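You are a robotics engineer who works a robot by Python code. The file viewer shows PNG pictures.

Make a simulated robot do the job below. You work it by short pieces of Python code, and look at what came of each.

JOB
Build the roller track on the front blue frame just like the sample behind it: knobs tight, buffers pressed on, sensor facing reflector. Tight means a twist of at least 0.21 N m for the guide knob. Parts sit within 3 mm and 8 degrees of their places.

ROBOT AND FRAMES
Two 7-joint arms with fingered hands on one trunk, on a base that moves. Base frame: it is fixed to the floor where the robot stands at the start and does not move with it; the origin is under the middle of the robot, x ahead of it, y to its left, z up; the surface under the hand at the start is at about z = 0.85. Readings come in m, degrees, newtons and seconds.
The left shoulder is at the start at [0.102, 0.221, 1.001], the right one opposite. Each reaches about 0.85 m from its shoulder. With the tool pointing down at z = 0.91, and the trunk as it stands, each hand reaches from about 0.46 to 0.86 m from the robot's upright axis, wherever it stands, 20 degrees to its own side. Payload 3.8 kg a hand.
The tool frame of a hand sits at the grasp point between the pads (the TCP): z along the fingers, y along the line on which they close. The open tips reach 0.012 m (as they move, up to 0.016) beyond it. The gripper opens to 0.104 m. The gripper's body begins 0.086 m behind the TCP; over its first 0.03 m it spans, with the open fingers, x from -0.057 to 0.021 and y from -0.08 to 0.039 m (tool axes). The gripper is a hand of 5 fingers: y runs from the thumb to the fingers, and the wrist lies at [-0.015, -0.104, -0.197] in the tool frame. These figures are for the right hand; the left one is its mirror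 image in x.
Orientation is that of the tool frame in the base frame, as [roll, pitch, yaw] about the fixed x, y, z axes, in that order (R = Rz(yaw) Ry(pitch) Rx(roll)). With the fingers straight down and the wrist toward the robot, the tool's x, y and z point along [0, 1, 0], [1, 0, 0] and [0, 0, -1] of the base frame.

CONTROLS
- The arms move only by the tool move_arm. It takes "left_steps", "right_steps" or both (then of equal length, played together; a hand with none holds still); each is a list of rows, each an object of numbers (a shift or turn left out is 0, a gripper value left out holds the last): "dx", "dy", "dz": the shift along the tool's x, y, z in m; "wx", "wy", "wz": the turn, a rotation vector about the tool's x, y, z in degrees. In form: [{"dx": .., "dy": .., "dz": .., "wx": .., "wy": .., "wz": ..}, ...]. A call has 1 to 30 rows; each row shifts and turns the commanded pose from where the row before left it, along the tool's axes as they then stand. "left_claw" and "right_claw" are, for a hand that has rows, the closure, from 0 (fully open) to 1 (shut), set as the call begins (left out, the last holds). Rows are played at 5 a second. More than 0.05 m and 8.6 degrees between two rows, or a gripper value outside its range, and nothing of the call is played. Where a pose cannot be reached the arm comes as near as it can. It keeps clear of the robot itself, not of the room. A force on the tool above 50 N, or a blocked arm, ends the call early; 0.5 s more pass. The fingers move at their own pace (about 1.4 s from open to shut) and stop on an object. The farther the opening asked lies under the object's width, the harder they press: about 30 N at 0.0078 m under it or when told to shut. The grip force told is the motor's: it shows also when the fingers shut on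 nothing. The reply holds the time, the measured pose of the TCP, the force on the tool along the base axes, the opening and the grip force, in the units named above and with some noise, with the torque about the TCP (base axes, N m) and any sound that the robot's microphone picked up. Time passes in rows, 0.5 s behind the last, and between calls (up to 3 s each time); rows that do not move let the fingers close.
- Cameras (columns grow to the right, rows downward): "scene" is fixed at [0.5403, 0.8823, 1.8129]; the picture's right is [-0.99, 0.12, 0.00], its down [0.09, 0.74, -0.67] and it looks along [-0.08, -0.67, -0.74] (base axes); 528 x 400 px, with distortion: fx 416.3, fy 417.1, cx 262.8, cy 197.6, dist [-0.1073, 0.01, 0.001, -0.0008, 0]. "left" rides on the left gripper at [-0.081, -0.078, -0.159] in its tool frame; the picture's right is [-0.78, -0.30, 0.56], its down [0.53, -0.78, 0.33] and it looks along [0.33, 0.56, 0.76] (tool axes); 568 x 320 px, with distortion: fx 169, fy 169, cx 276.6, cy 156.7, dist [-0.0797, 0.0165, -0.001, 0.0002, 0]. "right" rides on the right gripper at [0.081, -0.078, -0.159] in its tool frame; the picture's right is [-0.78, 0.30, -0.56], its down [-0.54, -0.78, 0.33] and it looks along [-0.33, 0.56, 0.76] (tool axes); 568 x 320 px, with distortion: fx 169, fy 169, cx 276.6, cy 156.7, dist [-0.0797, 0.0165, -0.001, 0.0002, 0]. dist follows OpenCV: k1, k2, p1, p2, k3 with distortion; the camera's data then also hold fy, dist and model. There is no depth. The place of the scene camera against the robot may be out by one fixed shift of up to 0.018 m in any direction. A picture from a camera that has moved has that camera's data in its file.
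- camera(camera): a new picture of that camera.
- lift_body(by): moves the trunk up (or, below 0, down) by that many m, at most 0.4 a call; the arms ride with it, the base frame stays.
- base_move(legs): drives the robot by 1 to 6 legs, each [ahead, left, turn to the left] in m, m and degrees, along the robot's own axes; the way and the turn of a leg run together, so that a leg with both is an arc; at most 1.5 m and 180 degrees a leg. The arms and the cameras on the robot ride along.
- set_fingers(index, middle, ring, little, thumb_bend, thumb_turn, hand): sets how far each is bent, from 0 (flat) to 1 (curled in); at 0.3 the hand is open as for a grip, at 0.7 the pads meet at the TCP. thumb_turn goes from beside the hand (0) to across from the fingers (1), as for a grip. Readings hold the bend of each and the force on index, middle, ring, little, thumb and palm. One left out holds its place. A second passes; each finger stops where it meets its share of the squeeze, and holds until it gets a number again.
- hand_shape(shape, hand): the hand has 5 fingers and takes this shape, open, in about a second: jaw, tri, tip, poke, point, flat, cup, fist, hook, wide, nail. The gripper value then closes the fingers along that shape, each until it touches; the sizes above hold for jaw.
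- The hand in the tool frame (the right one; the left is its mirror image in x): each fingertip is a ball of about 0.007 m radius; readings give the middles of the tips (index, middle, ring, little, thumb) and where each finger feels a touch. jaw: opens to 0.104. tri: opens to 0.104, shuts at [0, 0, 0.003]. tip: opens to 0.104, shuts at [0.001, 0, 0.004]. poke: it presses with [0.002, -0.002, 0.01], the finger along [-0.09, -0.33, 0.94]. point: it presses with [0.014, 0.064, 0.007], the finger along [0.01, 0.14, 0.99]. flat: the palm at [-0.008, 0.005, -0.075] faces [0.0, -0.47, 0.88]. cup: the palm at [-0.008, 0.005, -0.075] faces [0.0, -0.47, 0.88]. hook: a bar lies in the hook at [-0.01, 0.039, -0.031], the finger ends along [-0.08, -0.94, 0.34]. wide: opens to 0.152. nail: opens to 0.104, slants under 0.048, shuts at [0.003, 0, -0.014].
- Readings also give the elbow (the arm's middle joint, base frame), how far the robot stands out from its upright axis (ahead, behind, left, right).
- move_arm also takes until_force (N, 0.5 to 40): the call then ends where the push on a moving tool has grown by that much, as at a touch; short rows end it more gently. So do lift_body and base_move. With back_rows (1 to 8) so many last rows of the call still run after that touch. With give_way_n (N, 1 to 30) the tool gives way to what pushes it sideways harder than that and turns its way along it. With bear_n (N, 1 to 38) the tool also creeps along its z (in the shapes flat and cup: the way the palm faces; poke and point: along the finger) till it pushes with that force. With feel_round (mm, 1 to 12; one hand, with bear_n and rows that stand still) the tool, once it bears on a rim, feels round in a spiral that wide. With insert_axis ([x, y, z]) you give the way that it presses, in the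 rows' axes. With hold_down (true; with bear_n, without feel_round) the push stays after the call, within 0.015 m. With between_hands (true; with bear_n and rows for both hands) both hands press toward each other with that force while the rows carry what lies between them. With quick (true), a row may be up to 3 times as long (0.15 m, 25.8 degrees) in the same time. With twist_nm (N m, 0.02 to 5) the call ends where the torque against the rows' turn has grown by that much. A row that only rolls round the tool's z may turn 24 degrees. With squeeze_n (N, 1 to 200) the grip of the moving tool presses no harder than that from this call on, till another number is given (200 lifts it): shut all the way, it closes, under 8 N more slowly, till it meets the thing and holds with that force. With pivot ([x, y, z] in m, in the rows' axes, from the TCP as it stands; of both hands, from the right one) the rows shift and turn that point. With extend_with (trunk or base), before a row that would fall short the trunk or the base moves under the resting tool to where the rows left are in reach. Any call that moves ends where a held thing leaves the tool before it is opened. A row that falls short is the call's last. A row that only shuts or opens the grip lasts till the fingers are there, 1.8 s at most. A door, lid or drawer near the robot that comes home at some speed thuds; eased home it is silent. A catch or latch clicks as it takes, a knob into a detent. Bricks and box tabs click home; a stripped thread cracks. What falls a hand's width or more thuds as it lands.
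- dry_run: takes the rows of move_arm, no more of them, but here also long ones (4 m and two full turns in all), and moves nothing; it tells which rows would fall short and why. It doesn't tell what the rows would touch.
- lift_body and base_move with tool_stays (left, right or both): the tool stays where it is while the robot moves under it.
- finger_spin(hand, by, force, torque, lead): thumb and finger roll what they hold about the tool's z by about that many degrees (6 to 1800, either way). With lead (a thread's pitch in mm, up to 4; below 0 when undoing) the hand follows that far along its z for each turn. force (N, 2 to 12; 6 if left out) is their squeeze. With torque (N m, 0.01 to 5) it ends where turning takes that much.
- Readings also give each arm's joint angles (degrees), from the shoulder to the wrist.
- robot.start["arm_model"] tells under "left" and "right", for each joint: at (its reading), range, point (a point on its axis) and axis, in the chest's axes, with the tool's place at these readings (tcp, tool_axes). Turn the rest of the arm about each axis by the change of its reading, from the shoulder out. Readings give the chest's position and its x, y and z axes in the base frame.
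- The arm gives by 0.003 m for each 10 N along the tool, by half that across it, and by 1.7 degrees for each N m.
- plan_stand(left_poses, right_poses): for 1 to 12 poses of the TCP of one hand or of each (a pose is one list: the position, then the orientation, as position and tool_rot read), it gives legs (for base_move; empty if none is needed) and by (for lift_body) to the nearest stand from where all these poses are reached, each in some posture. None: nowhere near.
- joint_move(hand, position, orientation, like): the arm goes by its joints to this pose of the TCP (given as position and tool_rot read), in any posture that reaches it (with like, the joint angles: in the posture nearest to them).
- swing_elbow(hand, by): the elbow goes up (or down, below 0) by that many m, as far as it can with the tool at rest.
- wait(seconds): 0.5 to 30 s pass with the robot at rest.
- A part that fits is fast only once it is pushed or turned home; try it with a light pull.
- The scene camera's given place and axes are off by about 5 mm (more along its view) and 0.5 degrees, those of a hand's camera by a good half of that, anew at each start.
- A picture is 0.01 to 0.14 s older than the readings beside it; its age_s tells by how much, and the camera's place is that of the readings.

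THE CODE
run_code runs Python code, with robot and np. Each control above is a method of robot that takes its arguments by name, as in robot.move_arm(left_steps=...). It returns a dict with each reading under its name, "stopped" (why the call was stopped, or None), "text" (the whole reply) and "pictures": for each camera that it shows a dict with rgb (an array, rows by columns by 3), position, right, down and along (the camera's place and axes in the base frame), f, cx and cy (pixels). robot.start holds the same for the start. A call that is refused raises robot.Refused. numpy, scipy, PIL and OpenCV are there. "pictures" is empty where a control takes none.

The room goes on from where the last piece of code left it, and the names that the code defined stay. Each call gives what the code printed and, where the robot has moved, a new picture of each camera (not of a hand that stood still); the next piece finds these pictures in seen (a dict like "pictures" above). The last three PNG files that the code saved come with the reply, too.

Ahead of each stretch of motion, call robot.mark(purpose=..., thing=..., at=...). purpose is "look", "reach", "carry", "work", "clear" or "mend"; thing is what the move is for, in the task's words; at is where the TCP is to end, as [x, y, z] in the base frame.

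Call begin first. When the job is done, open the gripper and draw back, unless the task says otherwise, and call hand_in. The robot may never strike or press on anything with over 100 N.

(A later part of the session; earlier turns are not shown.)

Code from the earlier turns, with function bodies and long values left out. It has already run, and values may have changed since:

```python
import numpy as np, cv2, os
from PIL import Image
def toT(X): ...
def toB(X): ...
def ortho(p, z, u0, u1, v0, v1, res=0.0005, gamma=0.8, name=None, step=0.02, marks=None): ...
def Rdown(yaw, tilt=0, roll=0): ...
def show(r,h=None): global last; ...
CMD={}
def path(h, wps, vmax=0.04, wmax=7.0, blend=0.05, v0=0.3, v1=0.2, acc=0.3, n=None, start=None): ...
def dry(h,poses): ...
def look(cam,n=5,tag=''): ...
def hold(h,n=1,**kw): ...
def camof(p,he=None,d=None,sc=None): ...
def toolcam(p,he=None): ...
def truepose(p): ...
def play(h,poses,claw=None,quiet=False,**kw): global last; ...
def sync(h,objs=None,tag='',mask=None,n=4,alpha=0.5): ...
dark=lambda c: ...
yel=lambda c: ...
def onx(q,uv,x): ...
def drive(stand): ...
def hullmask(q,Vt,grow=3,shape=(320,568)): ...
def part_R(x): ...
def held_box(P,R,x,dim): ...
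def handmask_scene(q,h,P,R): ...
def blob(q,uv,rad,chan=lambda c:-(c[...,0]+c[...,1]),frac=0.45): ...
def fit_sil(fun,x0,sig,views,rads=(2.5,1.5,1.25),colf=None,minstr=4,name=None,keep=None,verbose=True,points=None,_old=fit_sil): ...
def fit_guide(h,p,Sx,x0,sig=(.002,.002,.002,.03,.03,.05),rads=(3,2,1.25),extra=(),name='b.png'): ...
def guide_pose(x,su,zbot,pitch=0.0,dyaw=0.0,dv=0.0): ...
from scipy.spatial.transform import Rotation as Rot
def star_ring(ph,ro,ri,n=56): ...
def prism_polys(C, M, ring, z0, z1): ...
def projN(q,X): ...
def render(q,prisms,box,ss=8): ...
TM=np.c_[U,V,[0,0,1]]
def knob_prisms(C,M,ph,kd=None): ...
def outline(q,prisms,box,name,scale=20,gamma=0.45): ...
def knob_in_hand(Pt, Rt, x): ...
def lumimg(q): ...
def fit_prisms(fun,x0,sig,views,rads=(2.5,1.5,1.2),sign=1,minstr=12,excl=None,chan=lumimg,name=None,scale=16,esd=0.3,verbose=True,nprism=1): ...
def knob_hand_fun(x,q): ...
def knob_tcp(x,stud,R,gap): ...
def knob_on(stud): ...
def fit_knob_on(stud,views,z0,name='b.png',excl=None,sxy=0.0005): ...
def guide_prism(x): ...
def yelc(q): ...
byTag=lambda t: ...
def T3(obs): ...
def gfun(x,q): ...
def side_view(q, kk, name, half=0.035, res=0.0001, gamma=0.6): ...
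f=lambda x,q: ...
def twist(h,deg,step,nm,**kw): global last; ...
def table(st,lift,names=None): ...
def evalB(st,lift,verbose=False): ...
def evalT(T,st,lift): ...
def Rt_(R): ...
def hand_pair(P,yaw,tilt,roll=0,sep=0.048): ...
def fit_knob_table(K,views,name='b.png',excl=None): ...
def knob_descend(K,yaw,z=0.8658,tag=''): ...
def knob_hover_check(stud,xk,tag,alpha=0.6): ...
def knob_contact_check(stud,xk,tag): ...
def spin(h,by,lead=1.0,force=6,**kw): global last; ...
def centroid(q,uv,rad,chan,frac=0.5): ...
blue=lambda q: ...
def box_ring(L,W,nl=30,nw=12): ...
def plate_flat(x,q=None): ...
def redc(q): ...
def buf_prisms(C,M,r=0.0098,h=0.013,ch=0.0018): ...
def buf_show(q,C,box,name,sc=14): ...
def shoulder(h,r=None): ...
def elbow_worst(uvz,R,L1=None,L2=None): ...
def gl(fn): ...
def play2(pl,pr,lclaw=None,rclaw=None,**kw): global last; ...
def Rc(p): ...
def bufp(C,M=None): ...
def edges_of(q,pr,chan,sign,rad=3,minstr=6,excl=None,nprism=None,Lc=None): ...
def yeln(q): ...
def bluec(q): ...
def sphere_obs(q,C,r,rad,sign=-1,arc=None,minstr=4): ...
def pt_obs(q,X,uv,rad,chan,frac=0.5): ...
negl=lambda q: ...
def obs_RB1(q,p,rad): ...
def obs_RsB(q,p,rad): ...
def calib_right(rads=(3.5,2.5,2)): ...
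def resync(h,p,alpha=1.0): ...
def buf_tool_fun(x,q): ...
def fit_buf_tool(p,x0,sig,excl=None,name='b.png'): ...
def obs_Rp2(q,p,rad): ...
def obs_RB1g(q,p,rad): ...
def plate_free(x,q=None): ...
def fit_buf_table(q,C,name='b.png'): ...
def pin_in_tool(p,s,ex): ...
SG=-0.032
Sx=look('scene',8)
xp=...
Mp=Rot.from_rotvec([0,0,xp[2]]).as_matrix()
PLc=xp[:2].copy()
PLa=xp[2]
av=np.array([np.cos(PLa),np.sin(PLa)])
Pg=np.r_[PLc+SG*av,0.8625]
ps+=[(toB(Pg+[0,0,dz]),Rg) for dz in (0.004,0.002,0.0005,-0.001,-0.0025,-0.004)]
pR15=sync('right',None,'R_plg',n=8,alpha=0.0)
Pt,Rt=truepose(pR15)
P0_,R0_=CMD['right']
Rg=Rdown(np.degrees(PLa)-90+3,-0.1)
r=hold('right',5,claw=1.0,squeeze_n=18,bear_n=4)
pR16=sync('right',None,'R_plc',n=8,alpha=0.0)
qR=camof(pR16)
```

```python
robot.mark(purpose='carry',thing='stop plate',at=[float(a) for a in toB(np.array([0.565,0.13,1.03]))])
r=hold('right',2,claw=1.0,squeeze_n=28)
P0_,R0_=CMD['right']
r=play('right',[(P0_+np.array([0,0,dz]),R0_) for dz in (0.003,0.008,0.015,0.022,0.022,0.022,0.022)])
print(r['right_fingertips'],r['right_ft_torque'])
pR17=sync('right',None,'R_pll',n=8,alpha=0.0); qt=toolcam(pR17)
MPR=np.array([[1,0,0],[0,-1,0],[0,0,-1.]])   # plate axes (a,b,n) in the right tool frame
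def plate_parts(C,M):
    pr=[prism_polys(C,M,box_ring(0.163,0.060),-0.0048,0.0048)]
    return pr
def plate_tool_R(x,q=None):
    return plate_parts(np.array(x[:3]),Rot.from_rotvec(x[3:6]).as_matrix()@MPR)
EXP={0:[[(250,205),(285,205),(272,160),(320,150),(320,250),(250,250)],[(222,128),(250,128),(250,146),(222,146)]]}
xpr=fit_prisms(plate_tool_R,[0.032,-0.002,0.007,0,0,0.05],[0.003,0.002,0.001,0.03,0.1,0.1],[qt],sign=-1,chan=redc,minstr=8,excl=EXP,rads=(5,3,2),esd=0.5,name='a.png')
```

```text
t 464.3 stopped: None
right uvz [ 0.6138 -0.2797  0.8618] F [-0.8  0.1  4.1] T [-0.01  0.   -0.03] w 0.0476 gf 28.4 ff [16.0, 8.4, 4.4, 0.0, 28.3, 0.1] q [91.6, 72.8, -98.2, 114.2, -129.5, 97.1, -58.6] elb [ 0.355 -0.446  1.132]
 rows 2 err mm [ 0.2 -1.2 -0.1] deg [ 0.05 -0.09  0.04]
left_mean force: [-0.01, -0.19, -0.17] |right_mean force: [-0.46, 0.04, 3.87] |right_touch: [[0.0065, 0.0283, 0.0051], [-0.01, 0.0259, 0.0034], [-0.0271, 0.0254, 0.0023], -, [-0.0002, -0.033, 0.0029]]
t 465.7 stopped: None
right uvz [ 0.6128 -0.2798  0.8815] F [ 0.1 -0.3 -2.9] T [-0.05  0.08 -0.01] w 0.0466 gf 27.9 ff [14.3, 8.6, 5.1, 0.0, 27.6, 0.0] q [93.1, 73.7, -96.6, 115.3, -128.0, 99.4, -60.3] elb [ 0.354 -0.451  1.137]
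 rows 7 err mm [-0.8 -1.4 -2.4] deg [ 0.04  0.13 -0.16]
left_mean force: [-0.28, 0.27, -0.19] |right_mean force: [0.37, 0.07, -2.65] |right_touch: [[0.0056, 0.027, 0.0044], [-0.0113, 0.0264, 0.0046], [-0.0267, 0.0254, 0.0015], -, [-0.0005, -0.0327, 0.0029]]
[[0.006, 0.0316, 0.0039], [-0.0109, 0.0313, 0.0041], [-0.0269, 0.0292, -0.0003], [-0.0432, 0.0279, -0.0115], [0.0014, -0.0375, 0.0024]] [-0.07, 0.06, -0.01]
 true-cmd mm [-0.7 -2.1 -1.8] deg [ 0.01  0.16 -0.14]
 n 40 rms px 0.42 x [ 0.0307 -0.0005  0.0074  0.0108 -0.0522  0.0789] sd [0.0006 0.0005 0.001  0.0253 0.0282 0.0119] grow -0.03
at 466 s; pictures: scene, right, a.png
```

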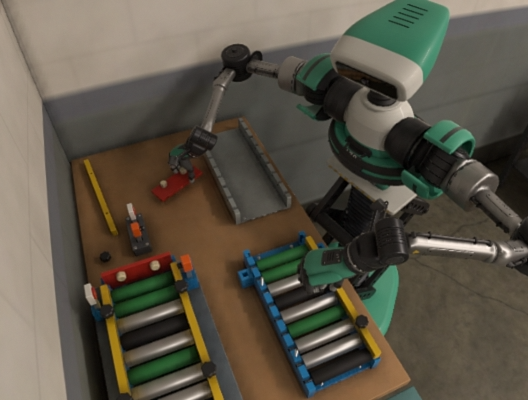

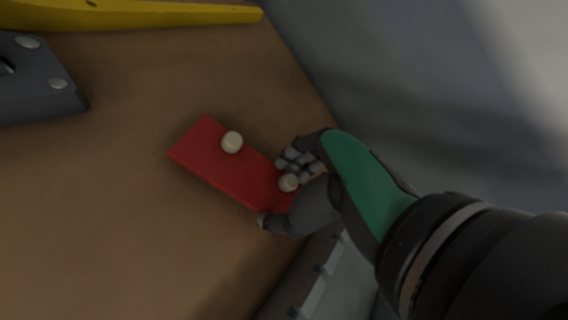

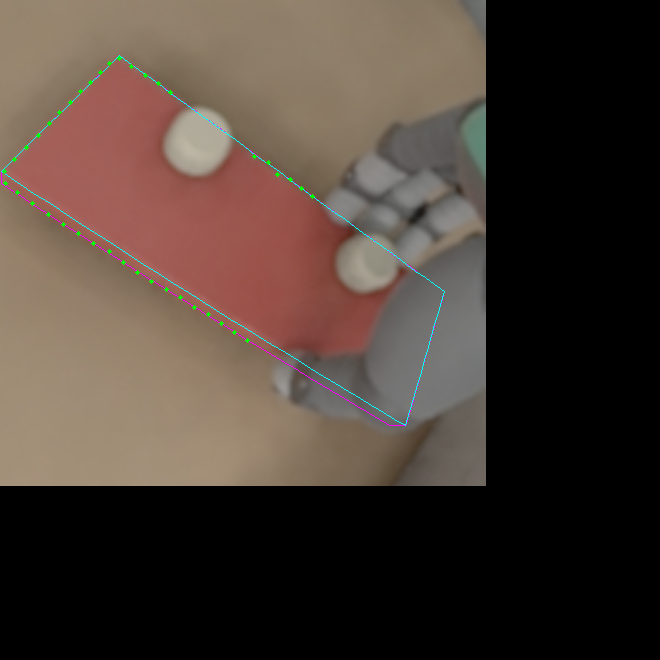

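```python
MPL=np.array([[1,0,0],[0,0,-1],[0,1,0.]])
def plate_world_R(P_,R_,x): return P_+R_@np.array(x[:3]), R_@Rot.from_rotvec(x[3:6]).as_matrix()@MPR
def left_for_plate(C,M,s=0.017,b=-0.013,skew=-0.09):
    Rl=M@(Rot.from_rotvec([0,0,skew]).as_matrix()@MPL).T
    return C+M@np.array([s,b,0])-Rl@np.array([0,-0.001,0.0036]),Rl
Ph=np.array([0.565,0.13,1.03]); Rr=Rdown(8,-56)
C_,M_=plate_world_R(toB(Ph),Rr,xpr); Pl,Rl=left_for_plate(C_,M_)
Pa=toT(Pl-Rl[:,2]*0.055)
t0=toT(CMD['right'][0])
wr=[(t0+[0,0.003,0.06],Rdown(-62,-6)),((0.60,-0.08,1.02),Rdown(-28,-30)),(Ph,Rr)]
wl=[(Pa+[0.0,0.05,0.025],None),(Pa,Rl)]
wl[0]=(wl[0][0],Rot.from_rotvec(0.75*Rot.from_matrix(Rl@CMD['left'][1].T).as_rotvec()).as_matrix()@CMD['left'][1])
pr=path('right',wr,blend=0.05,vmax=0.035,wmax=6,v0=0.25,v1=0.15); n=len(pr); pl=path('left',wl,blend=0.04,n=n,v1=0.15)
print(n,len(pl),Pa)
dr=dry('right',pr); dl=dry('left',pl+[(Pl,Rl)]); print(dr[:120],'|',dl[:120])
if dr.startswith('every') and dl.startswith('every'):
    r=robot.hand_shape(shape='jaw',hand='left'); last=r
    r=play2(pl,pr,lclaw=0.68)
    print(r['right_touch'],r['right_fingertips'],r['left_fingertips'])
    pRh=sync('right',None,'R_ho',n=6,alpha=0.0); pLh=sync('left',None,'L_ho',n=6,alpha=0.6); Sx=look('scene',6)
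```

```text
19 19 [0.6073 0.1782 1.0844]
every row is in reach
right fingertips at the last pose, as now bent (base frame): [[0.528, 0.287, 1.052], [0.535, 0.271 | every row is in reach
left fingertips at the last pose, as now bent (base frame): [[0.529, 0.328, 1.019], [0.528, 0.338,
t 471.2 stopped: None
left uvz [0.6072 0.1778 1.0822] F [0.2 0.3 0.5] T [ 0.02 -0.01  0.01] w 0.0343 gf 0.0 ff [0.1, 0.1, 0.0, 0.0, 0.0, 0.1] q [120.3, 7.5, -105.5, 46.3, 114.4, -94.4, 20.7] elb [0.32  0.29  1.253]
t 471.2 stopped: None
right uvz [0.5664 0.1296 1.0292] F [-0.7  0.1 -2.9] T [-0.05 -0.01  0.  ] w 0.0453 gf 27.7 ff [13.5, 8.1, 3.9, 0.0, 27.8, 0.0] q [132.0, 0.0, -131.7, 121.1, -151.7, 103.0, -39.5] elb [ 0.415 -0.131  1.298]
[[0.0059, 0.0271, 0.0039], [-0.0112, 0.0263, 0.0039], [-0.0264, 0.025, 0.0011], None, [-0.0007, -0.0335, 0.0035]] [[0.006, 0.0316, 0.0039], [-0.0114, 0.0299, 0.004], [-0.0272, 0.0289, 0.0002], [-0.0432, 0.0279, -0.0115], [-0.0002, -0.0376, 0.0025]] [[-0.0057, 0.0228, 0.0048], [0.0113, 0.0235, 0.0035], [0.0272, 0.0254, -0.0002], [0.0425, 0.0266, -0.0126], [-0.0001, -0.0249, 0.0029]]
 true-cmd mm [ 1.9 -1.6 -0.8] deg [ 0.2  -0.03  0.14]
 true-cmd mm [-0.6 -0.4 -2.3] deg [ 0.06  0.05 -0.  ]
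at 471 s; pictures: scene, right, left
```

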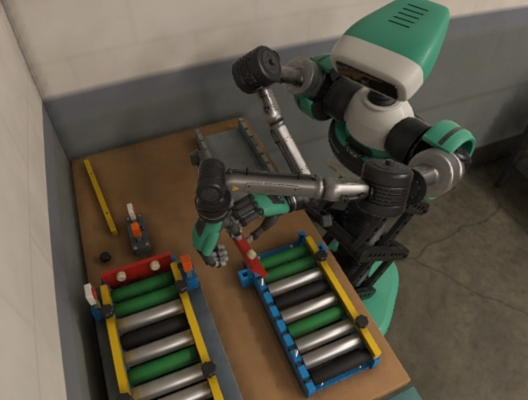

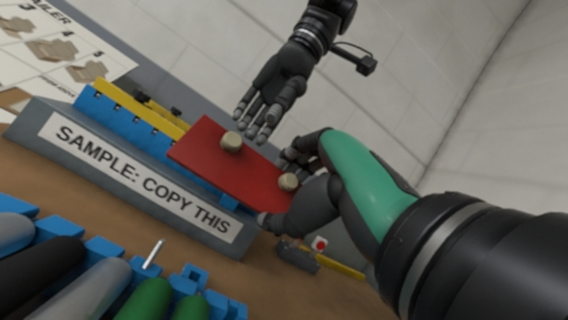

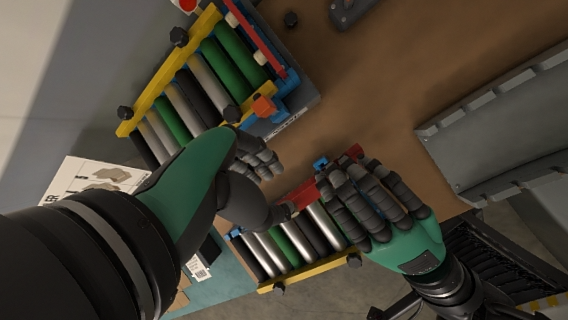

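```python
qR=camof(pRh); qL=camof(pLh); qS=camof(Sx)
PtR,RtR=truepose(pRh); PtL,RtL=truepose(pLh)
xpr2=fit_prisms(plate_tool_R,xpr,[0.002,0.002,0.001,0.03,0.06,0.05],[toolcam(pRh)],sign=-1,chan=redc,minstr=8,excl=EXP,rads=(3,2),esd=0.5,name='b.png')
C_,M_=plate_world_R(PtR,RtR,xpr2)
def plate_all(C,M): 
    o=plate_parts(C,M)
    for s_ in (0.04,-0.04): o+=bufp(C+M@np.array([s_,-0.0155,0.0048]),M)
    return o
outline(qL,plate_all(C_,M_),(250,130,385,240),'a.png',9,0.6)
outline(qS,plate_all(C_,M_),(205,205,285,290),'c.png',12,0.6);
```

```text
n 40 rms px 0.43 x [ 0.0312 -0.0005  0.0084  0.0557 -0.0629  0.0847] sd [0.0006 0.0007 0.0014 0.0329 0.025  0.0127] grow -0.11
at 471 s; pictures: b.png, a.png, c.png
```

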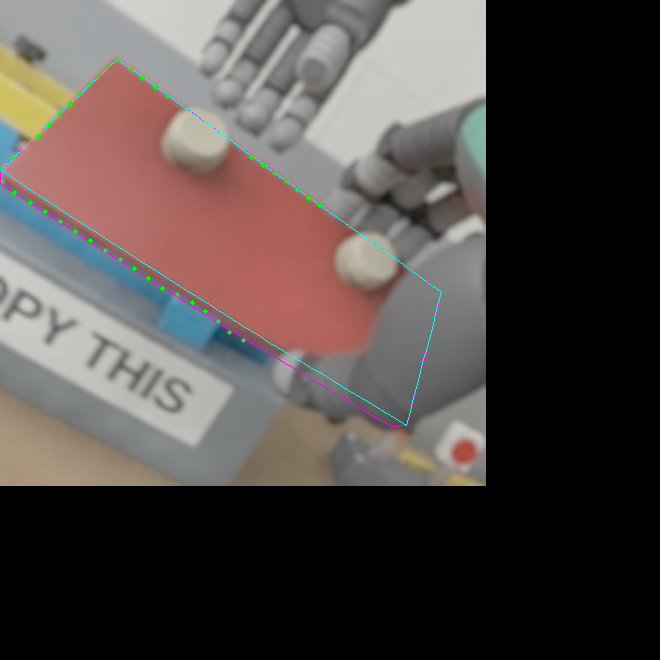

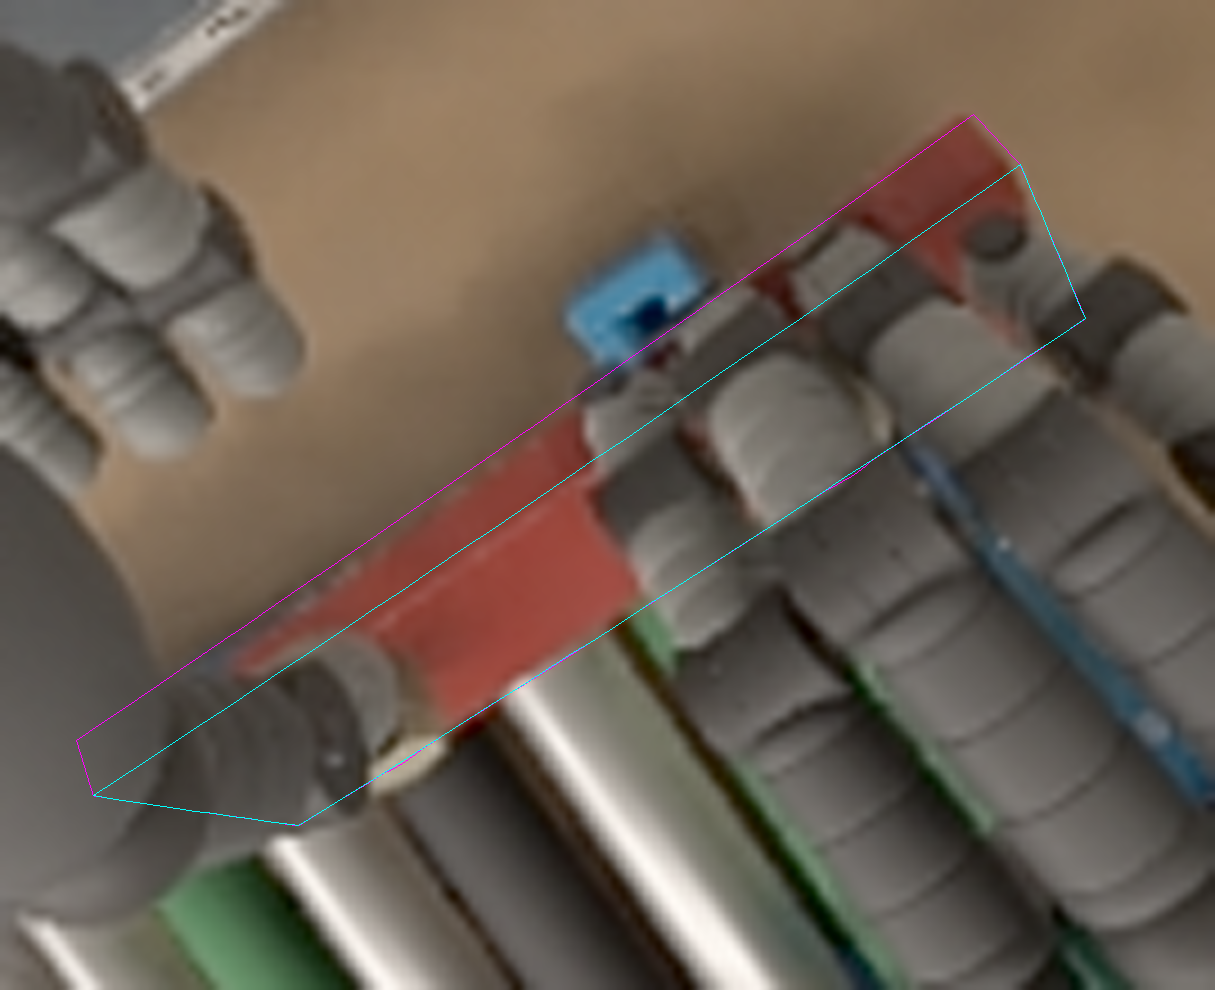

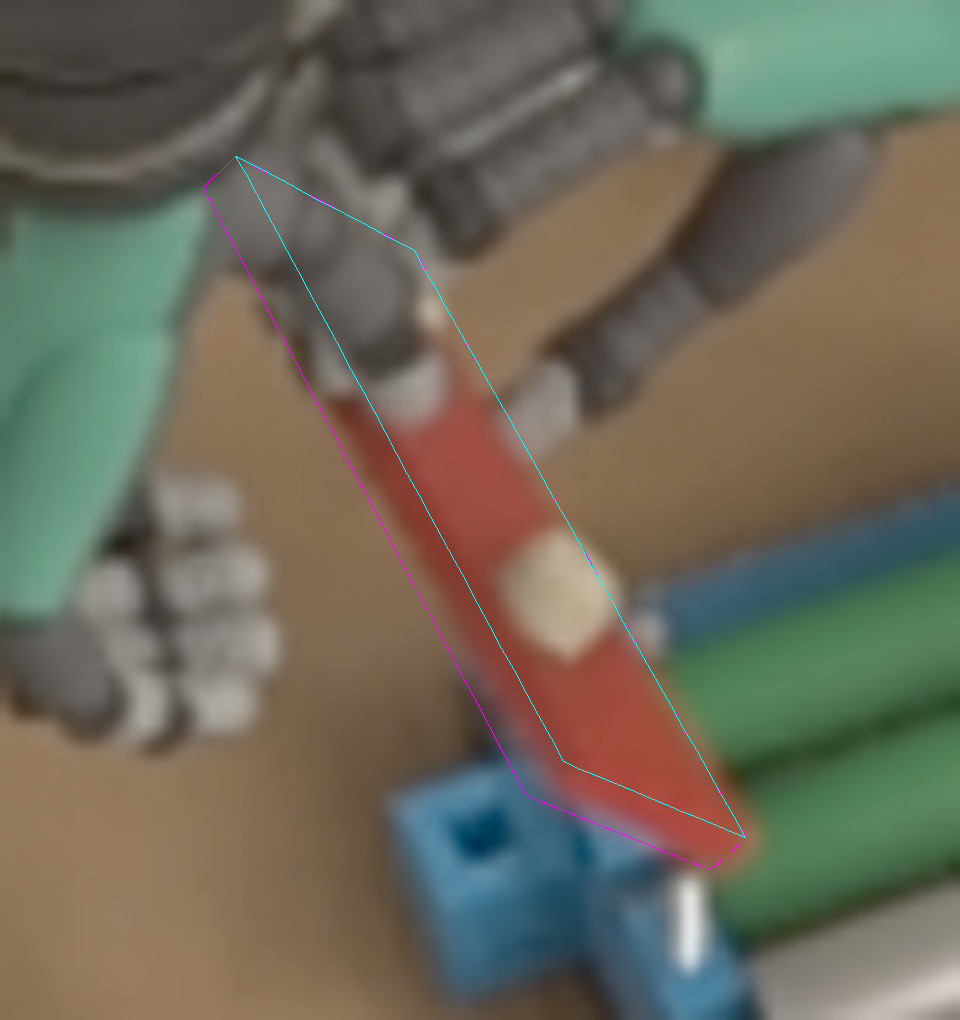

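```python
def plate_w_fun(x,q=None):
    return plate_parts(*plate_world_R(PtR,RtR,x))
EXJ={0:EXP[0],1:[[(240,200),(296,198),(300,225),(240,230)],[(313,170),(346,152),(362,155),(385,160),(385,200),(322,200)]],2:[[(200,200),(245,200),(246,238),(200,238)],[(252,248),(262,248),(262,262),(252,262)]]}
xj=fit_prisms(plate_w_fun,xpr2,[0.002,0.002,0.002,0.04,0.04,0.03],[qR,qL,qS],sign=-1,chan=redc,minstr=8,excl=EXJ,rads=(3,2),esd=0.5,name='a.png')
C_,M_=plate_world_R(PtR,RtR,xj); Pl,Rl=left_for_plate(C_,M_,s=0.0165)
print('left target in its present tool frame',RtL.T@(Pl-PtL),np.degrees(Rot.from_matrix(RtL.T@Rl).as_rotvec()))
print('left TCP in right tool',RtR.T@(Pl-PtR))
pl=path('left',[(toT(Pl-Rl[:,2]*0.03),Rl),(toT(Pl),Rl)],vmax=0.012,blend=0.012,v1=0.3)
print(len(pl),dry('left',pl)[:80])
```

```text
n 108 rms px 0.73 x [ 0.0314 -0.0009  0.0078  0.0381 -0.0437  0.0765] sd [0.0003 0.0003 0.0003 0.0109 0.0053 0.006 ] grow -0.39
left target in its present tool frame [-0.0009  0.0018  0.0528] [ 1.47   -0.2883 -0.6283]
left TCP in right tool [0.0465 0.0168 0.0102]
7 every row is in reach
left fingertips at the last pose, as now bent (base frame)
at 471 s; pictures: scene, a.png
```

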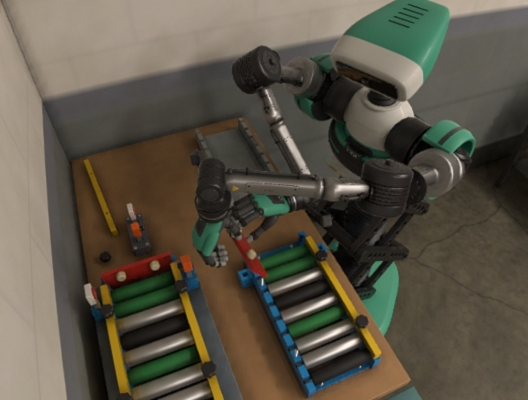

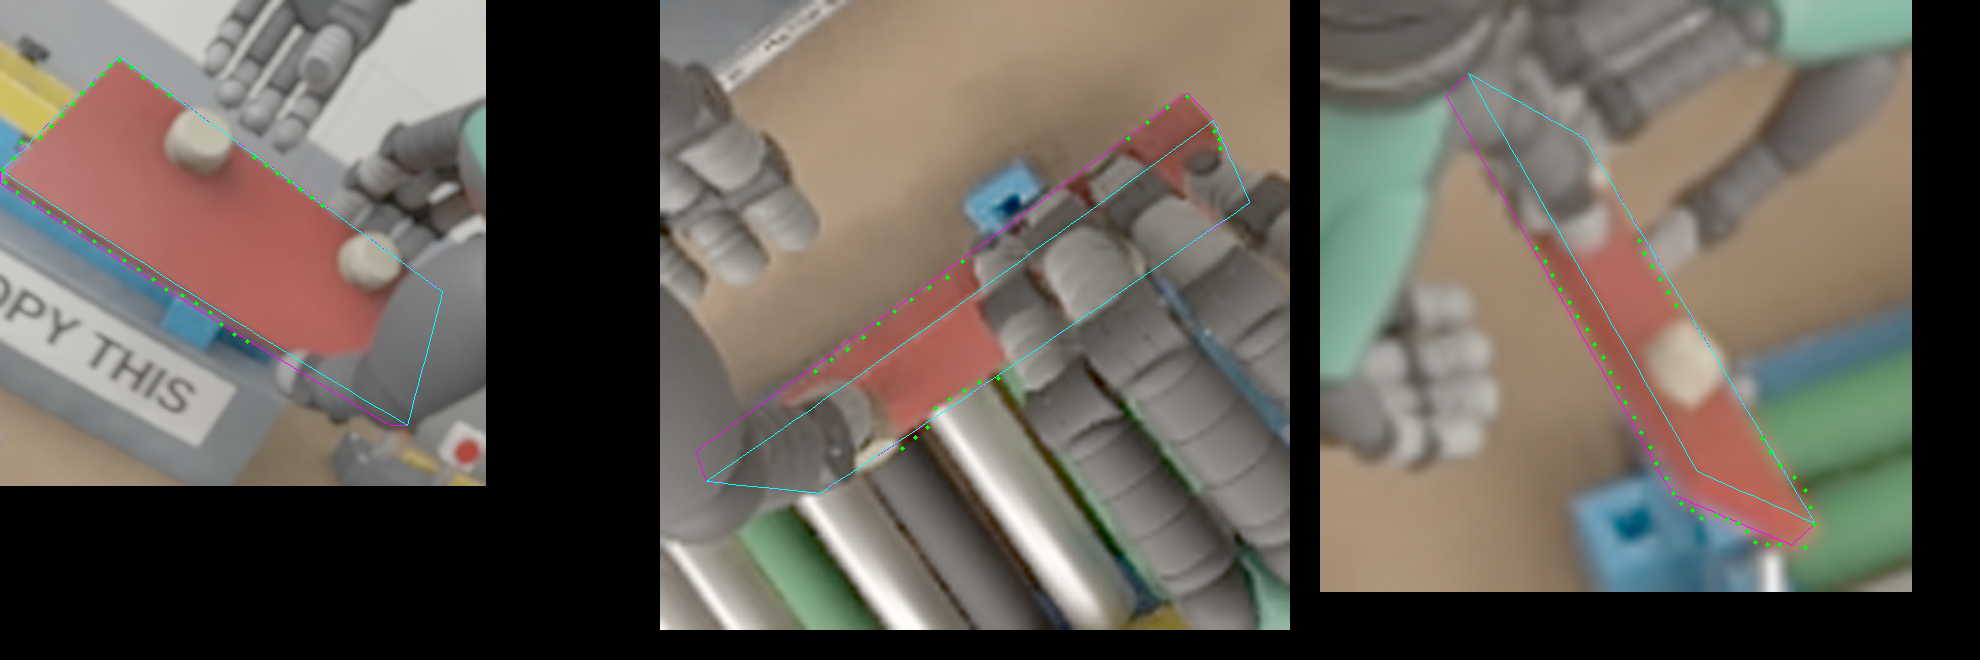

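```python
robot.mark(purpose='reach',thing='stop plate',at=[float(a) for a in Pl])
r=play('left',pl,until_force=3); show(r,'right'); print(r['right_touch'], r['left_fingertips'])
pLh=sync('left',None,'L_ho2',n=6,alpha=0.0); pRh=sync('right',None,'R_ho2',n=6,alpha=0.0)
PtL,RtL=truepose(pLh); PtR,RtR=truepose(pRh); C_,M_=plate_world_R(PtR,RtR,xj)
print('left tips in plate frame',[np.round(M_.T@(PtL+RtL@np.array(t_)-C_),4).tolist() for t_ in r['left_fingertips']])
outline(camof(pLh),plate_all(C_,M_),(220,110,385,240),'a.png',7,0.6)
outline(camof(pRh),plate_all(C_,M_),(160,70,330,240),'b.png',6,0.6);
```

```text
t 473.8 stopped: None
left uvz [0.5775 0.1761 1.0374] F [-0.6  0.8 -0.6] T [-0.01  0.    0.04] w 0.0343 gf 0.1 ff [0.1, 0.0, 0.1, 0.0, 0.1, 0.1] q [119.3, 15.2, -107.5, 62.6, 114.1, -88.6, 28.2] elb [0.308 0.329 1.246]
 rows 7 err mm [-0.5 -0.7 -0.3] deg [-0.29  0.02 -0.32]
right_touch: [[0.0067, 0.028, 0.0039], [-0.0105, 0.0267, 0.0036], [-0.0273, 0.0251, 0.0012], -, [-0.0006, -0.0337, 0.0025]]
t 473.8 stopped: None
right uvz [0.5665 0.1296 1.0289] F [-0.8  0.3 -3.5] T [-0.11 -0.02  0.03] w 0.0456 gf 28.2 ff [13.2, 9.2, 4.0, 0.0, 28.5, 0.1] q [131.6, -0.2, -132.0, 120.9, -151.8, 103.0, -39.3] elb [ 0.415 -0.128  1.296]
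[[0.0067, 0.028, 0.0039], [-0.0105, 0.0267, 0.0036], [-0.0273, 0.0251, 0.0012], None, [-0.0006, -0.0337, 0.0025]] [[-0.0057, 0.0228, 0.0048], [0.0113, 0.0235, 0.0035], [0.0272, 0.0254, -0.0002], [0.0425, 0.0266, -0.0126], [-0.0001, -0.0249, 0.0029]]
 true-cmd mm [-0.1 -0.8  0.2] deg [-0.29  0.03 -0.27]
 true-cmd mm [ 2.  -1.7 -1.1] deg [ 0.14 -0.02  0.09]
left tips in plate frame [[0.0079, -0.0122, -0.0226], [0.0247, -0.0134, -0.0249], [0.0404, -0.0171, -0.0283], [0.0555, -0.0295, -0.0309], [0.018, -0.0141, 0.0244]]
at 474 s; pictures: scene, left, a.png, b.png
```

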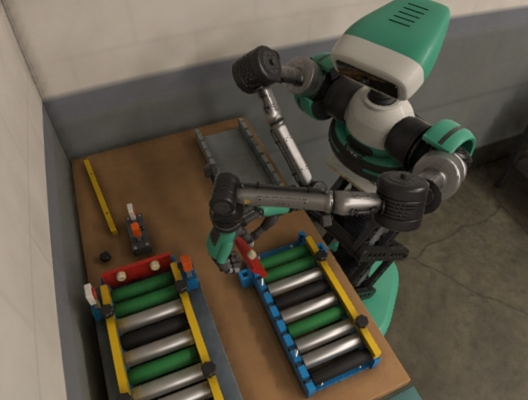

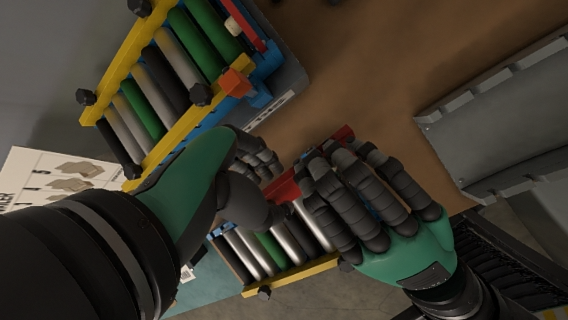

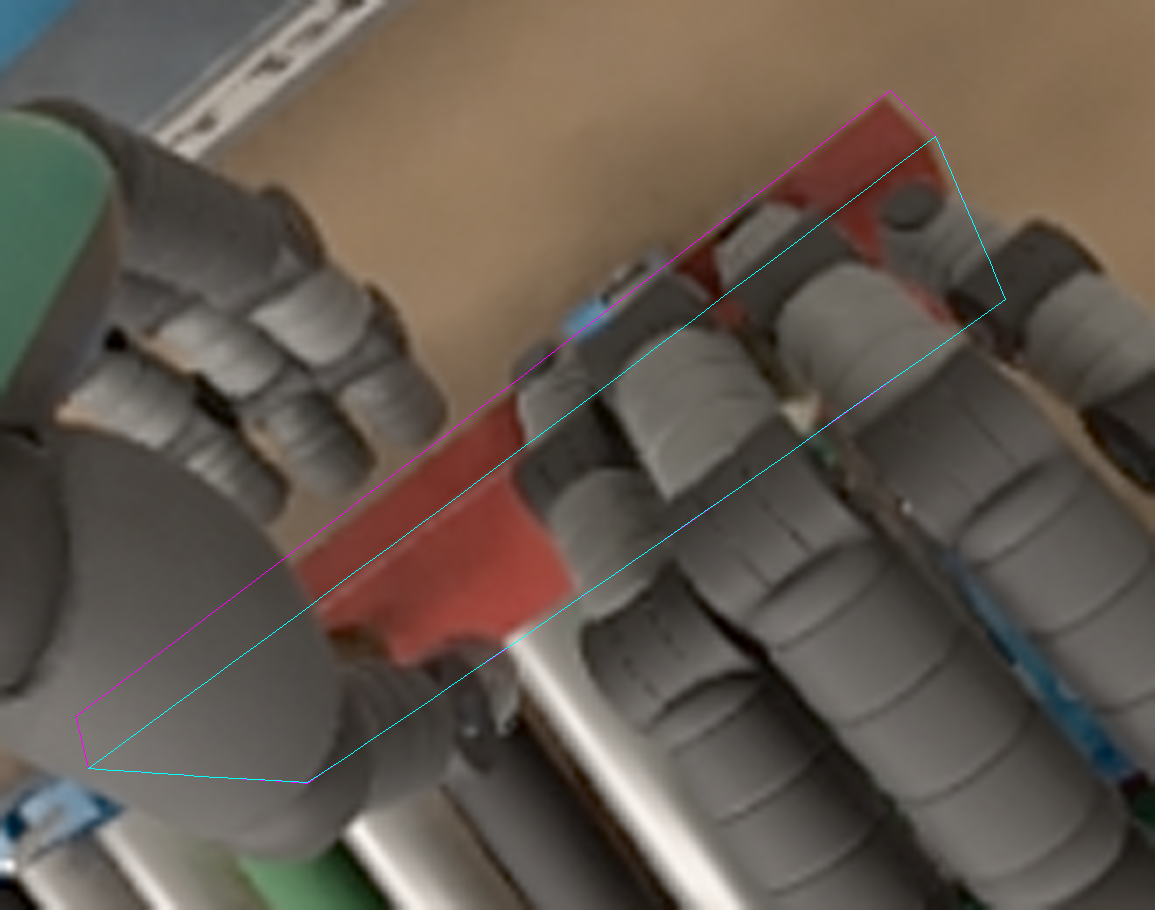

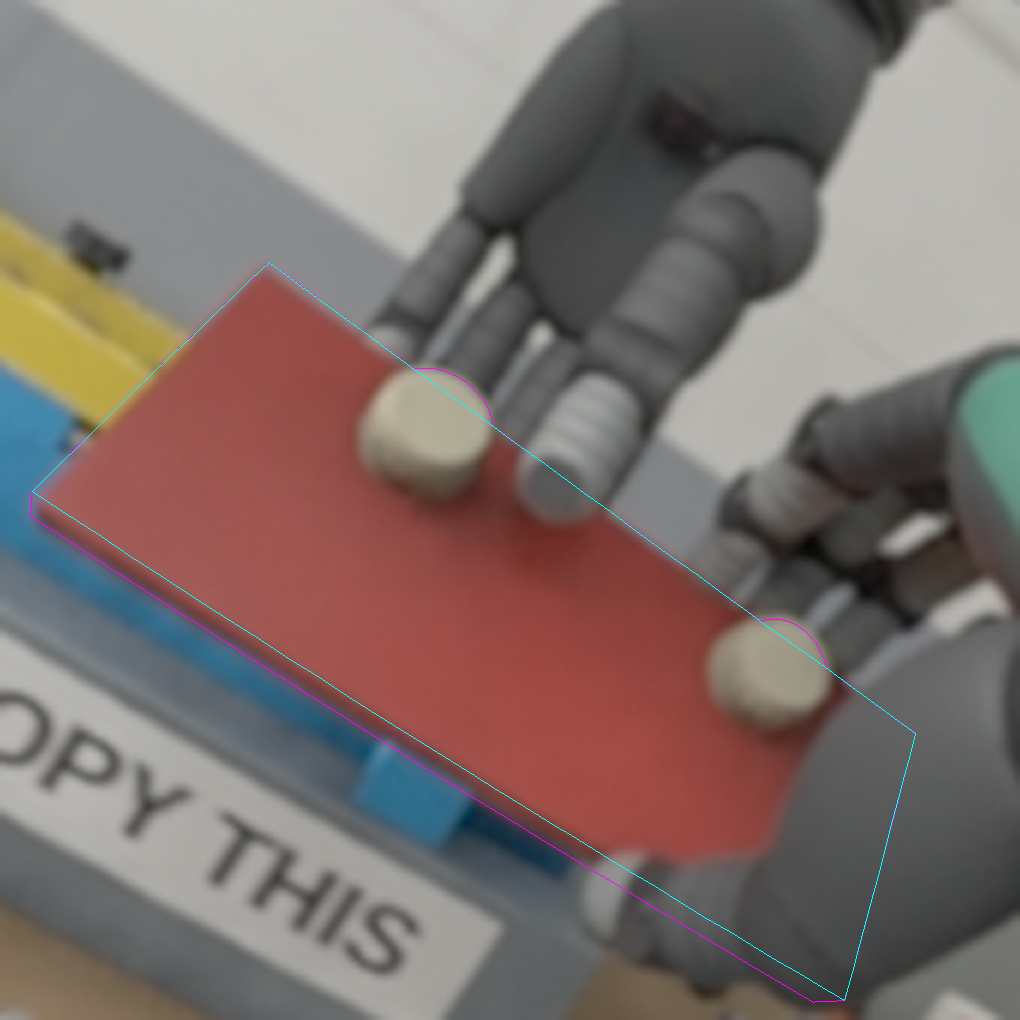

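```python
r=hold('left',2,claw=1.0,squeeze_n=26); show(r,'right'); print(r['left_fingertips'])
ims=[]
for tg in ['g1down','kAs4','standB','L_wait']:
    p_=byTag(tg); q_=camof(p_); print(tg,toT(q_['position']).round(3))
    ims.append(np.vstack([ortho(q_,0.8992,0.52,0.56,0.075,0.135,res=0.00015,gamma=0.7,step=0.01),ortho(q_,0.8992,0.355,0.395,0.075,0.135,res=0.00015,gamma=0.7,step=0.01)]))
Image.fromarray(np.hstack(ims)).save('a.png')
```

```text
t 476.0 stopped: None
left uvz [0.5773 0.176  1.0377] F [-1.1 -0.2  1.9] T [-0.1  -0.01 -0.08] w 0.0043 gf 26.2 ff [12.7, 7.2, 3.9, 0.1, 24.2, 0.0] q [119.3, 15.4, -107.4, 62.7, 114.1, -88.6, 28.1] elb [0.309 0.329 1.252]
 rows 2 err mm [-0.7 -0.9  0. ] deg [-0.49 -0.08 -0.32]
left_mean force: [-0.25, -0.16, 0.1] |left_touch: [[-0.001, 0.0036, 0.0024], [0.0094, 0.0028, 0.0027], [0.0253, 0.0, -0.0005], -, [-0.0003, -0.007, 0.0021]] |right_mean force: [0.13, 0.32, -2.85] |right_touch: [[0.0073, 0.027, 0.0035], [-0.0107, 0.0258, 0.0038], [-0.0271, 0.0252, 0.0028], -, [-0.0002, -0.0343, 0.0033]]
t 476.0 stopped: None
right uvz [0.5669 0.1297 1.0289] F [ 1.8  0.9 -3.4] T [-0.04  0.06  0.02] w 0.0456 gf 28.0 ff [14.0, 9.2, 3.2, 0.0, 28.5, 0.0] q [131.6, -0.1, -132.0, 120.8, -151.9, 102.9, -39.2] elb [ 0.413 -0.129  1.298]
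[[-0.0011, 0.0078, 0.0029], [0.0107, 0.0074, 0.0027], [0.0268, 0.0033, -0.0006], [0.0427, 0.0051, -0.0115], [0.0003, -0.0106, 0.0019]]
g1down [0.289 0.235 1.08 ]
kAs4 [0.264 0.225 1.099]
standB [0.339 0.306 1.171]
L_wait [0.358 0.319 1.227]
at 476 s; pictures: scene, left, a.png
```

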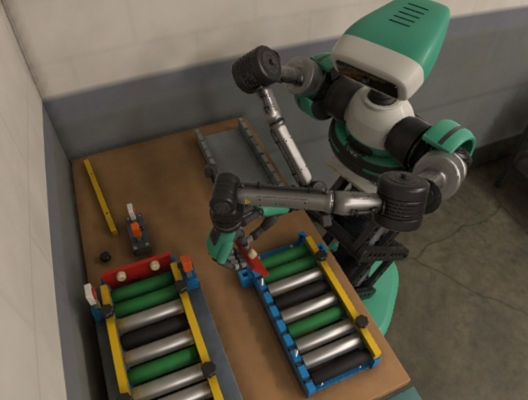

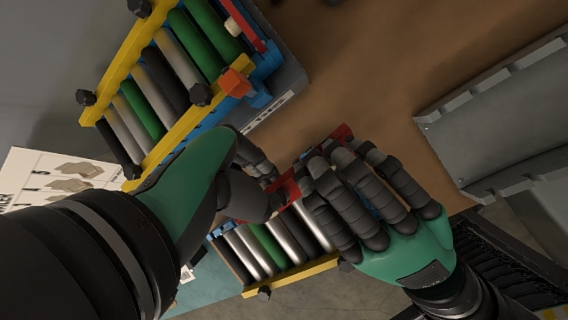

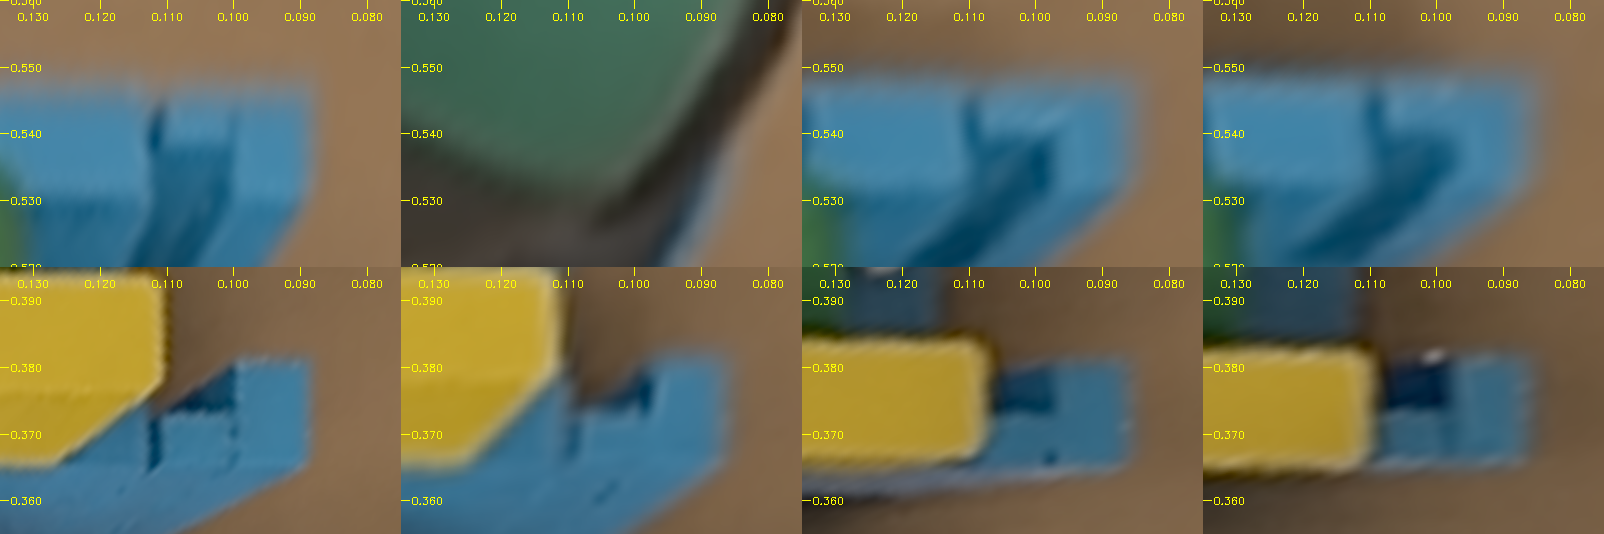

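```python
pLh=sync('left',None,'L_ho3',n=6,alpha=0.0); pRh=sync('right',None,'R_ho3',n=6,alpha=0.0)
PtL,RtL=truepose(pLh); PtR,RtR=truepose(pRh)
def plate_world_L(P_,R_,x): return P_+R_@np.array(x[:3]), R_@Rot.from_rotvec(x[3:6]).as_matrix()@MPL
C_,M_=plate_world_R(PtR,RtR,xj); xl0=np.r_[RtL.T@(C_-PtL),Rot.from_matrix(RtL.T@M_@MPL.T).as_rotvec()]; print(xl0)
EXJ={0:[[(250,205),(285,205),(272,160),(320,150),(320,250),(250,250)],[(218,128),(268,128),(268,160),(218,146)]],1:[[(200,180),(272,180),(280,205),(296,198),(300,235),(200,260)],[(291,160),(330,136),(345,143),(385,150),(385,200),(300,200)]]}
xl=fit_prisms(lambda x,q: plate_parts(*plate_world_L(PtL,RtL,x)),xl0,[0.002,0.002,0.002,0.04,0.04,0.04],[camof(pRh),camof(pLh)],sign=-1,chan=redc,minstr=8,excl=EXJ,rads=(3,2),esd=0.5,name='a.png')
SLOT=np.array([0.4565,0.1033,0.8992])
MS=TM@np.array([[1,0,0],[0,0,1],[0,-1,0.]])   # a=+u, b=-z, n=+v
def left_for_slot(x,zbot,du=0,dv=0,dyaw=0,dpitch=0,droll=0):
    M=TM@Rot.from_euler('xyz',[droll,dpitch,dyaw],degrees=True).as_matrix()@TM.T@MS
    Rl=M@(Rot.from_rotvec(x[3:6]).as_matrix()@MPL).T
    C=toB(np.array([SLOT[0]+du,SLOT[1]+dv,zbot]))-M[:,1]*0.030
    return C-Rl@np.array(x[:3]),Rl
Pi,Ri=left_for_slot(xl,0.912); print(toT(Pi))
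tl=toT(CMD['left'][0]); tr=toT(CMD['right'][0]); Rr=CMD['right'][1]
wr=[(tr-toT(Rr[:,2])*0.045+[0,-0.005,0],None),((0.545,0.02,1.07),Rdown(2,-42)),((0.60,-0.11,1.06),Rdown(-8,-8))]
pr=path('right',wr,blend=0.03,v0=0.25); 
Rmid=Rot.from_rotvec(0.6*Rot.from_matrix(Ri@CMD['left'][1].T).as_rotvec()).as_matrix()@CMD['left'][1]
pl=path('left',[((0.515,0.135,1.02),Rmid),(toT(Pi)+[0.003,0.002,0.02],Ri),(toT(Pi),Ri)],blend=0.03,wmax=6.5,v1=0.15)
print(len(pr),len(pl))
pl=[CMD['left']]*5+pl; pr=pr+[pr[-1]]*(len(pl)-len(pr))
print(len(pl),dry('right',pr)[:100],'|',dry('left',pl+[left_for_slot(xl,0.875)])[:100])
for (P_,R_),(Q_,S_) in zip(pl,pr):
    C_,M_=plate_world_L(P_,R_,xl); cs=[toT(C_+M_@np.array([a_,0.03,0])) for a_ in (-0.0815,0.0815)]
    print(np.round(cs[0],3),np.round(cs[1],3),'| R',np.round(toT(Q_),3),'Rcam',np.round(toT(Q_+S_@np.array([0.081,-0.078,-0.159])),3),'Lcam',np.round(toT(P_+R_@np.array([-0.081,-0.078,-0.159])),3))
```

```text
true-cmd mm [-0.7 -0.6 -0.2] deg [-0.46 -0.06 -0.34]
 true-cmd mm [ 2.  -1.6 -1.3] deg [0.25 0.02 0.2 ]
[-0.0157  0.0014  0.0164  0.0018  0.0032 -0.1008]
 n 50 rms px 0.65 x [-0.0155  0.0009  0.0166 -0.0213  0.0009 -0.1401] sd [0.0004 0.0005 0.0003 0.0179 0.0065 0.0084] grow -0.66
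[0.4719 0.1017 0.9586]
12 20
25 every row is in reach
right fingertips at the last pose, as now bent (base frame): [[0.639, 0.061, 1 | left hand would fall short: row 26 (row 26: the arm would meet the other arm; short by 0.006 m and 0
[0.56  0.08  0.994] [0.543 0.242 1.005] | R [0.557 0.128 1.035] Rcam [0.372 0.184 1.059] Lcam [0.608 0.098 1.213]
[0.56  0.08  0.994] [0.543 0.242 1.005] | R [0.541 0.123 1.047] Rcam [0.356 0.178 1.071] Lcam [0.608 0.098 1.213]
[0.56  0.08  0.994] [0.543 0.242 1.005] | R [0.532 0.098 1.058] Rcam [0.35  0.158 1.092] Lcam [0.608 0.098 1.213]
[0.56  0.08  0.994] [0.543 0.242 1.005] | R [0.538 0.061 1.064] Rcam [0.362 0.129 1.113] Lcam [0.608 0.098 1.213]
[0.56  0.08  0.994] [0.543 0.242 1.005] | R [0.545 0.025 1.068] Rcam [0.377 0.099 1.132] Lcam [0.608 0.098 1.213]
[0.555 0.079 0.994] [0.543 0.242 1.004] | R [ 0.554 -0.001  1.068] Rcam [0.396 0.078 1.15 ] Lcam [0.603 0.097 1.213]
[0.547 0.077 0.994] [0.544 0.24  1.001] | R [ 0.564 -0.025  1.067] Rcam [0.419 0.058 1.166] Lcam [0.591 0.097 1.214]
[0.533 0.075 0.995] [0.545 0.238 0.997] | R [ 0.574 -0.05   1.065] Rcam [0.444 0.038 1.18 ] Lcam [0.574 0.097 1.215]
[0.519 0.073 0.995] [0.547 0.234 0.992] | R [ 0.585 -0.074  1.063] Rcam [0.47  0.017 1.192] Lcam [0.556 0.098 1.215]
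[0.505 0.072 0.994] [0.549 0.229 0.988] | R [ 0.593 -0.093  1.061] Rcam [ 0.493 -0.001  1.2  ] Lcam [0.538 0.1   1.215]
[0.491 0.072 0.994] [0.55  0.224 0.984] | R [ 0.598 -0.105  1.06 ] Rcam [ 0.507 -0.012  1.205] Lcam [0.521 0.104 1.215]
[0.477 0.073 0.993] [0.552 0.217 0.98 ] | R [ 0.6  -0.11  1.06] Rcam [ 0.513 -0.016  1.207] Lcam [0.505 0.109 1.214]
[0.464 0.074 0.992] [0.553 0.21  0.977] | R [ 0.6  -0.11  1.06] Rcam [ 0.513 -0.016  1.207] Lcam [0.49  0.114 1.212]
[0.452 0.076 0.99 ] [0.554 0.202 0.973] | R [ 0.6  -0.11  1.06] Rcam [ 0.513 -0.016  1.207] Lcam [0.476 0.121 1.209]
[0.441 0.079 0.987] [0.555 0.194 0.97 ] | R [ 0.6  -0.11  1.06] Rcam [ 0.513 -0.016  1.207] Lcam [0.463 0.128 1.205]
[0.43  0.082 0.983] [0.556 0.185 0.966] | R [ 0.6  -0.11  1.06] Rcam [ 0.513 -0.016  1.207] Lcam [0.451 0.136 1.201]
[0.42  0.085 0.978] [0.555 0.174 0.961] | R [ 0.6  -0.11  1.06] Rcam [ 0.513 -0.016  1.207] Lcam [0.44  0.144 1.194]
[0.41  0.088 0.971] [0.554 0.163 0.956] | R [ 0.6  -0.11  1.06] Rcam [ 0.513 -0.016  1.207] Lcam [0.431 0.152 1.186]
[0.401 0.092 0.964] [0.553 0.151 0.951] | R [ 0.6  -0.11  1.06] Rcam [ 0.513 -0.016  1.207] Lcam [0.423 0.16  1.177]
[0.394 0.096 0.956] [0.551 0.139 0.945] | R [ 0.6  -0.11  1.06] Rcam [ 0.513 -0.016  1.207] Lcam [0.416 0.168 1.168]
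[0.388 0.1   0.947] [0.548 0.127 0.941] | R [ 0.6  -0.11  1.06] Rcam [ 0.513 -0.016  1.207] Lcam [0.412 0.177 1.158]
[0.384 0.105 0.94 ] [0.547 0.116 0.937] | R [ 0.6  -0.11  1.06] Rcam [ 0.513 -0.016  1.207] Lcam [0.41  0.186 1.148]
[0.381 0.108 0.933] [0.544 0.108 0.933] | R [ 0.6  -0.11  1.06] Rcam [ 0.513 -0.016  1.207] Lcam [0.409 0.191 1.14 ]
[0.376 0.104 0.918] [0.539 0.104 0.918] | R [ 0.6  -0.11  1.06] Rcam [ 0.513 -0.016  1.207] Lcam [0.403 0.187 1.125]
[0.375 0.103 0.912] [0.538 0.103 0.912] | R [ 0.6  -0.11  1.06] Rcam [ 0.513 -0.016  1.207] Lcam [0.403 0.187 1.119]
at 476 s; pictures: scene, a.png
```

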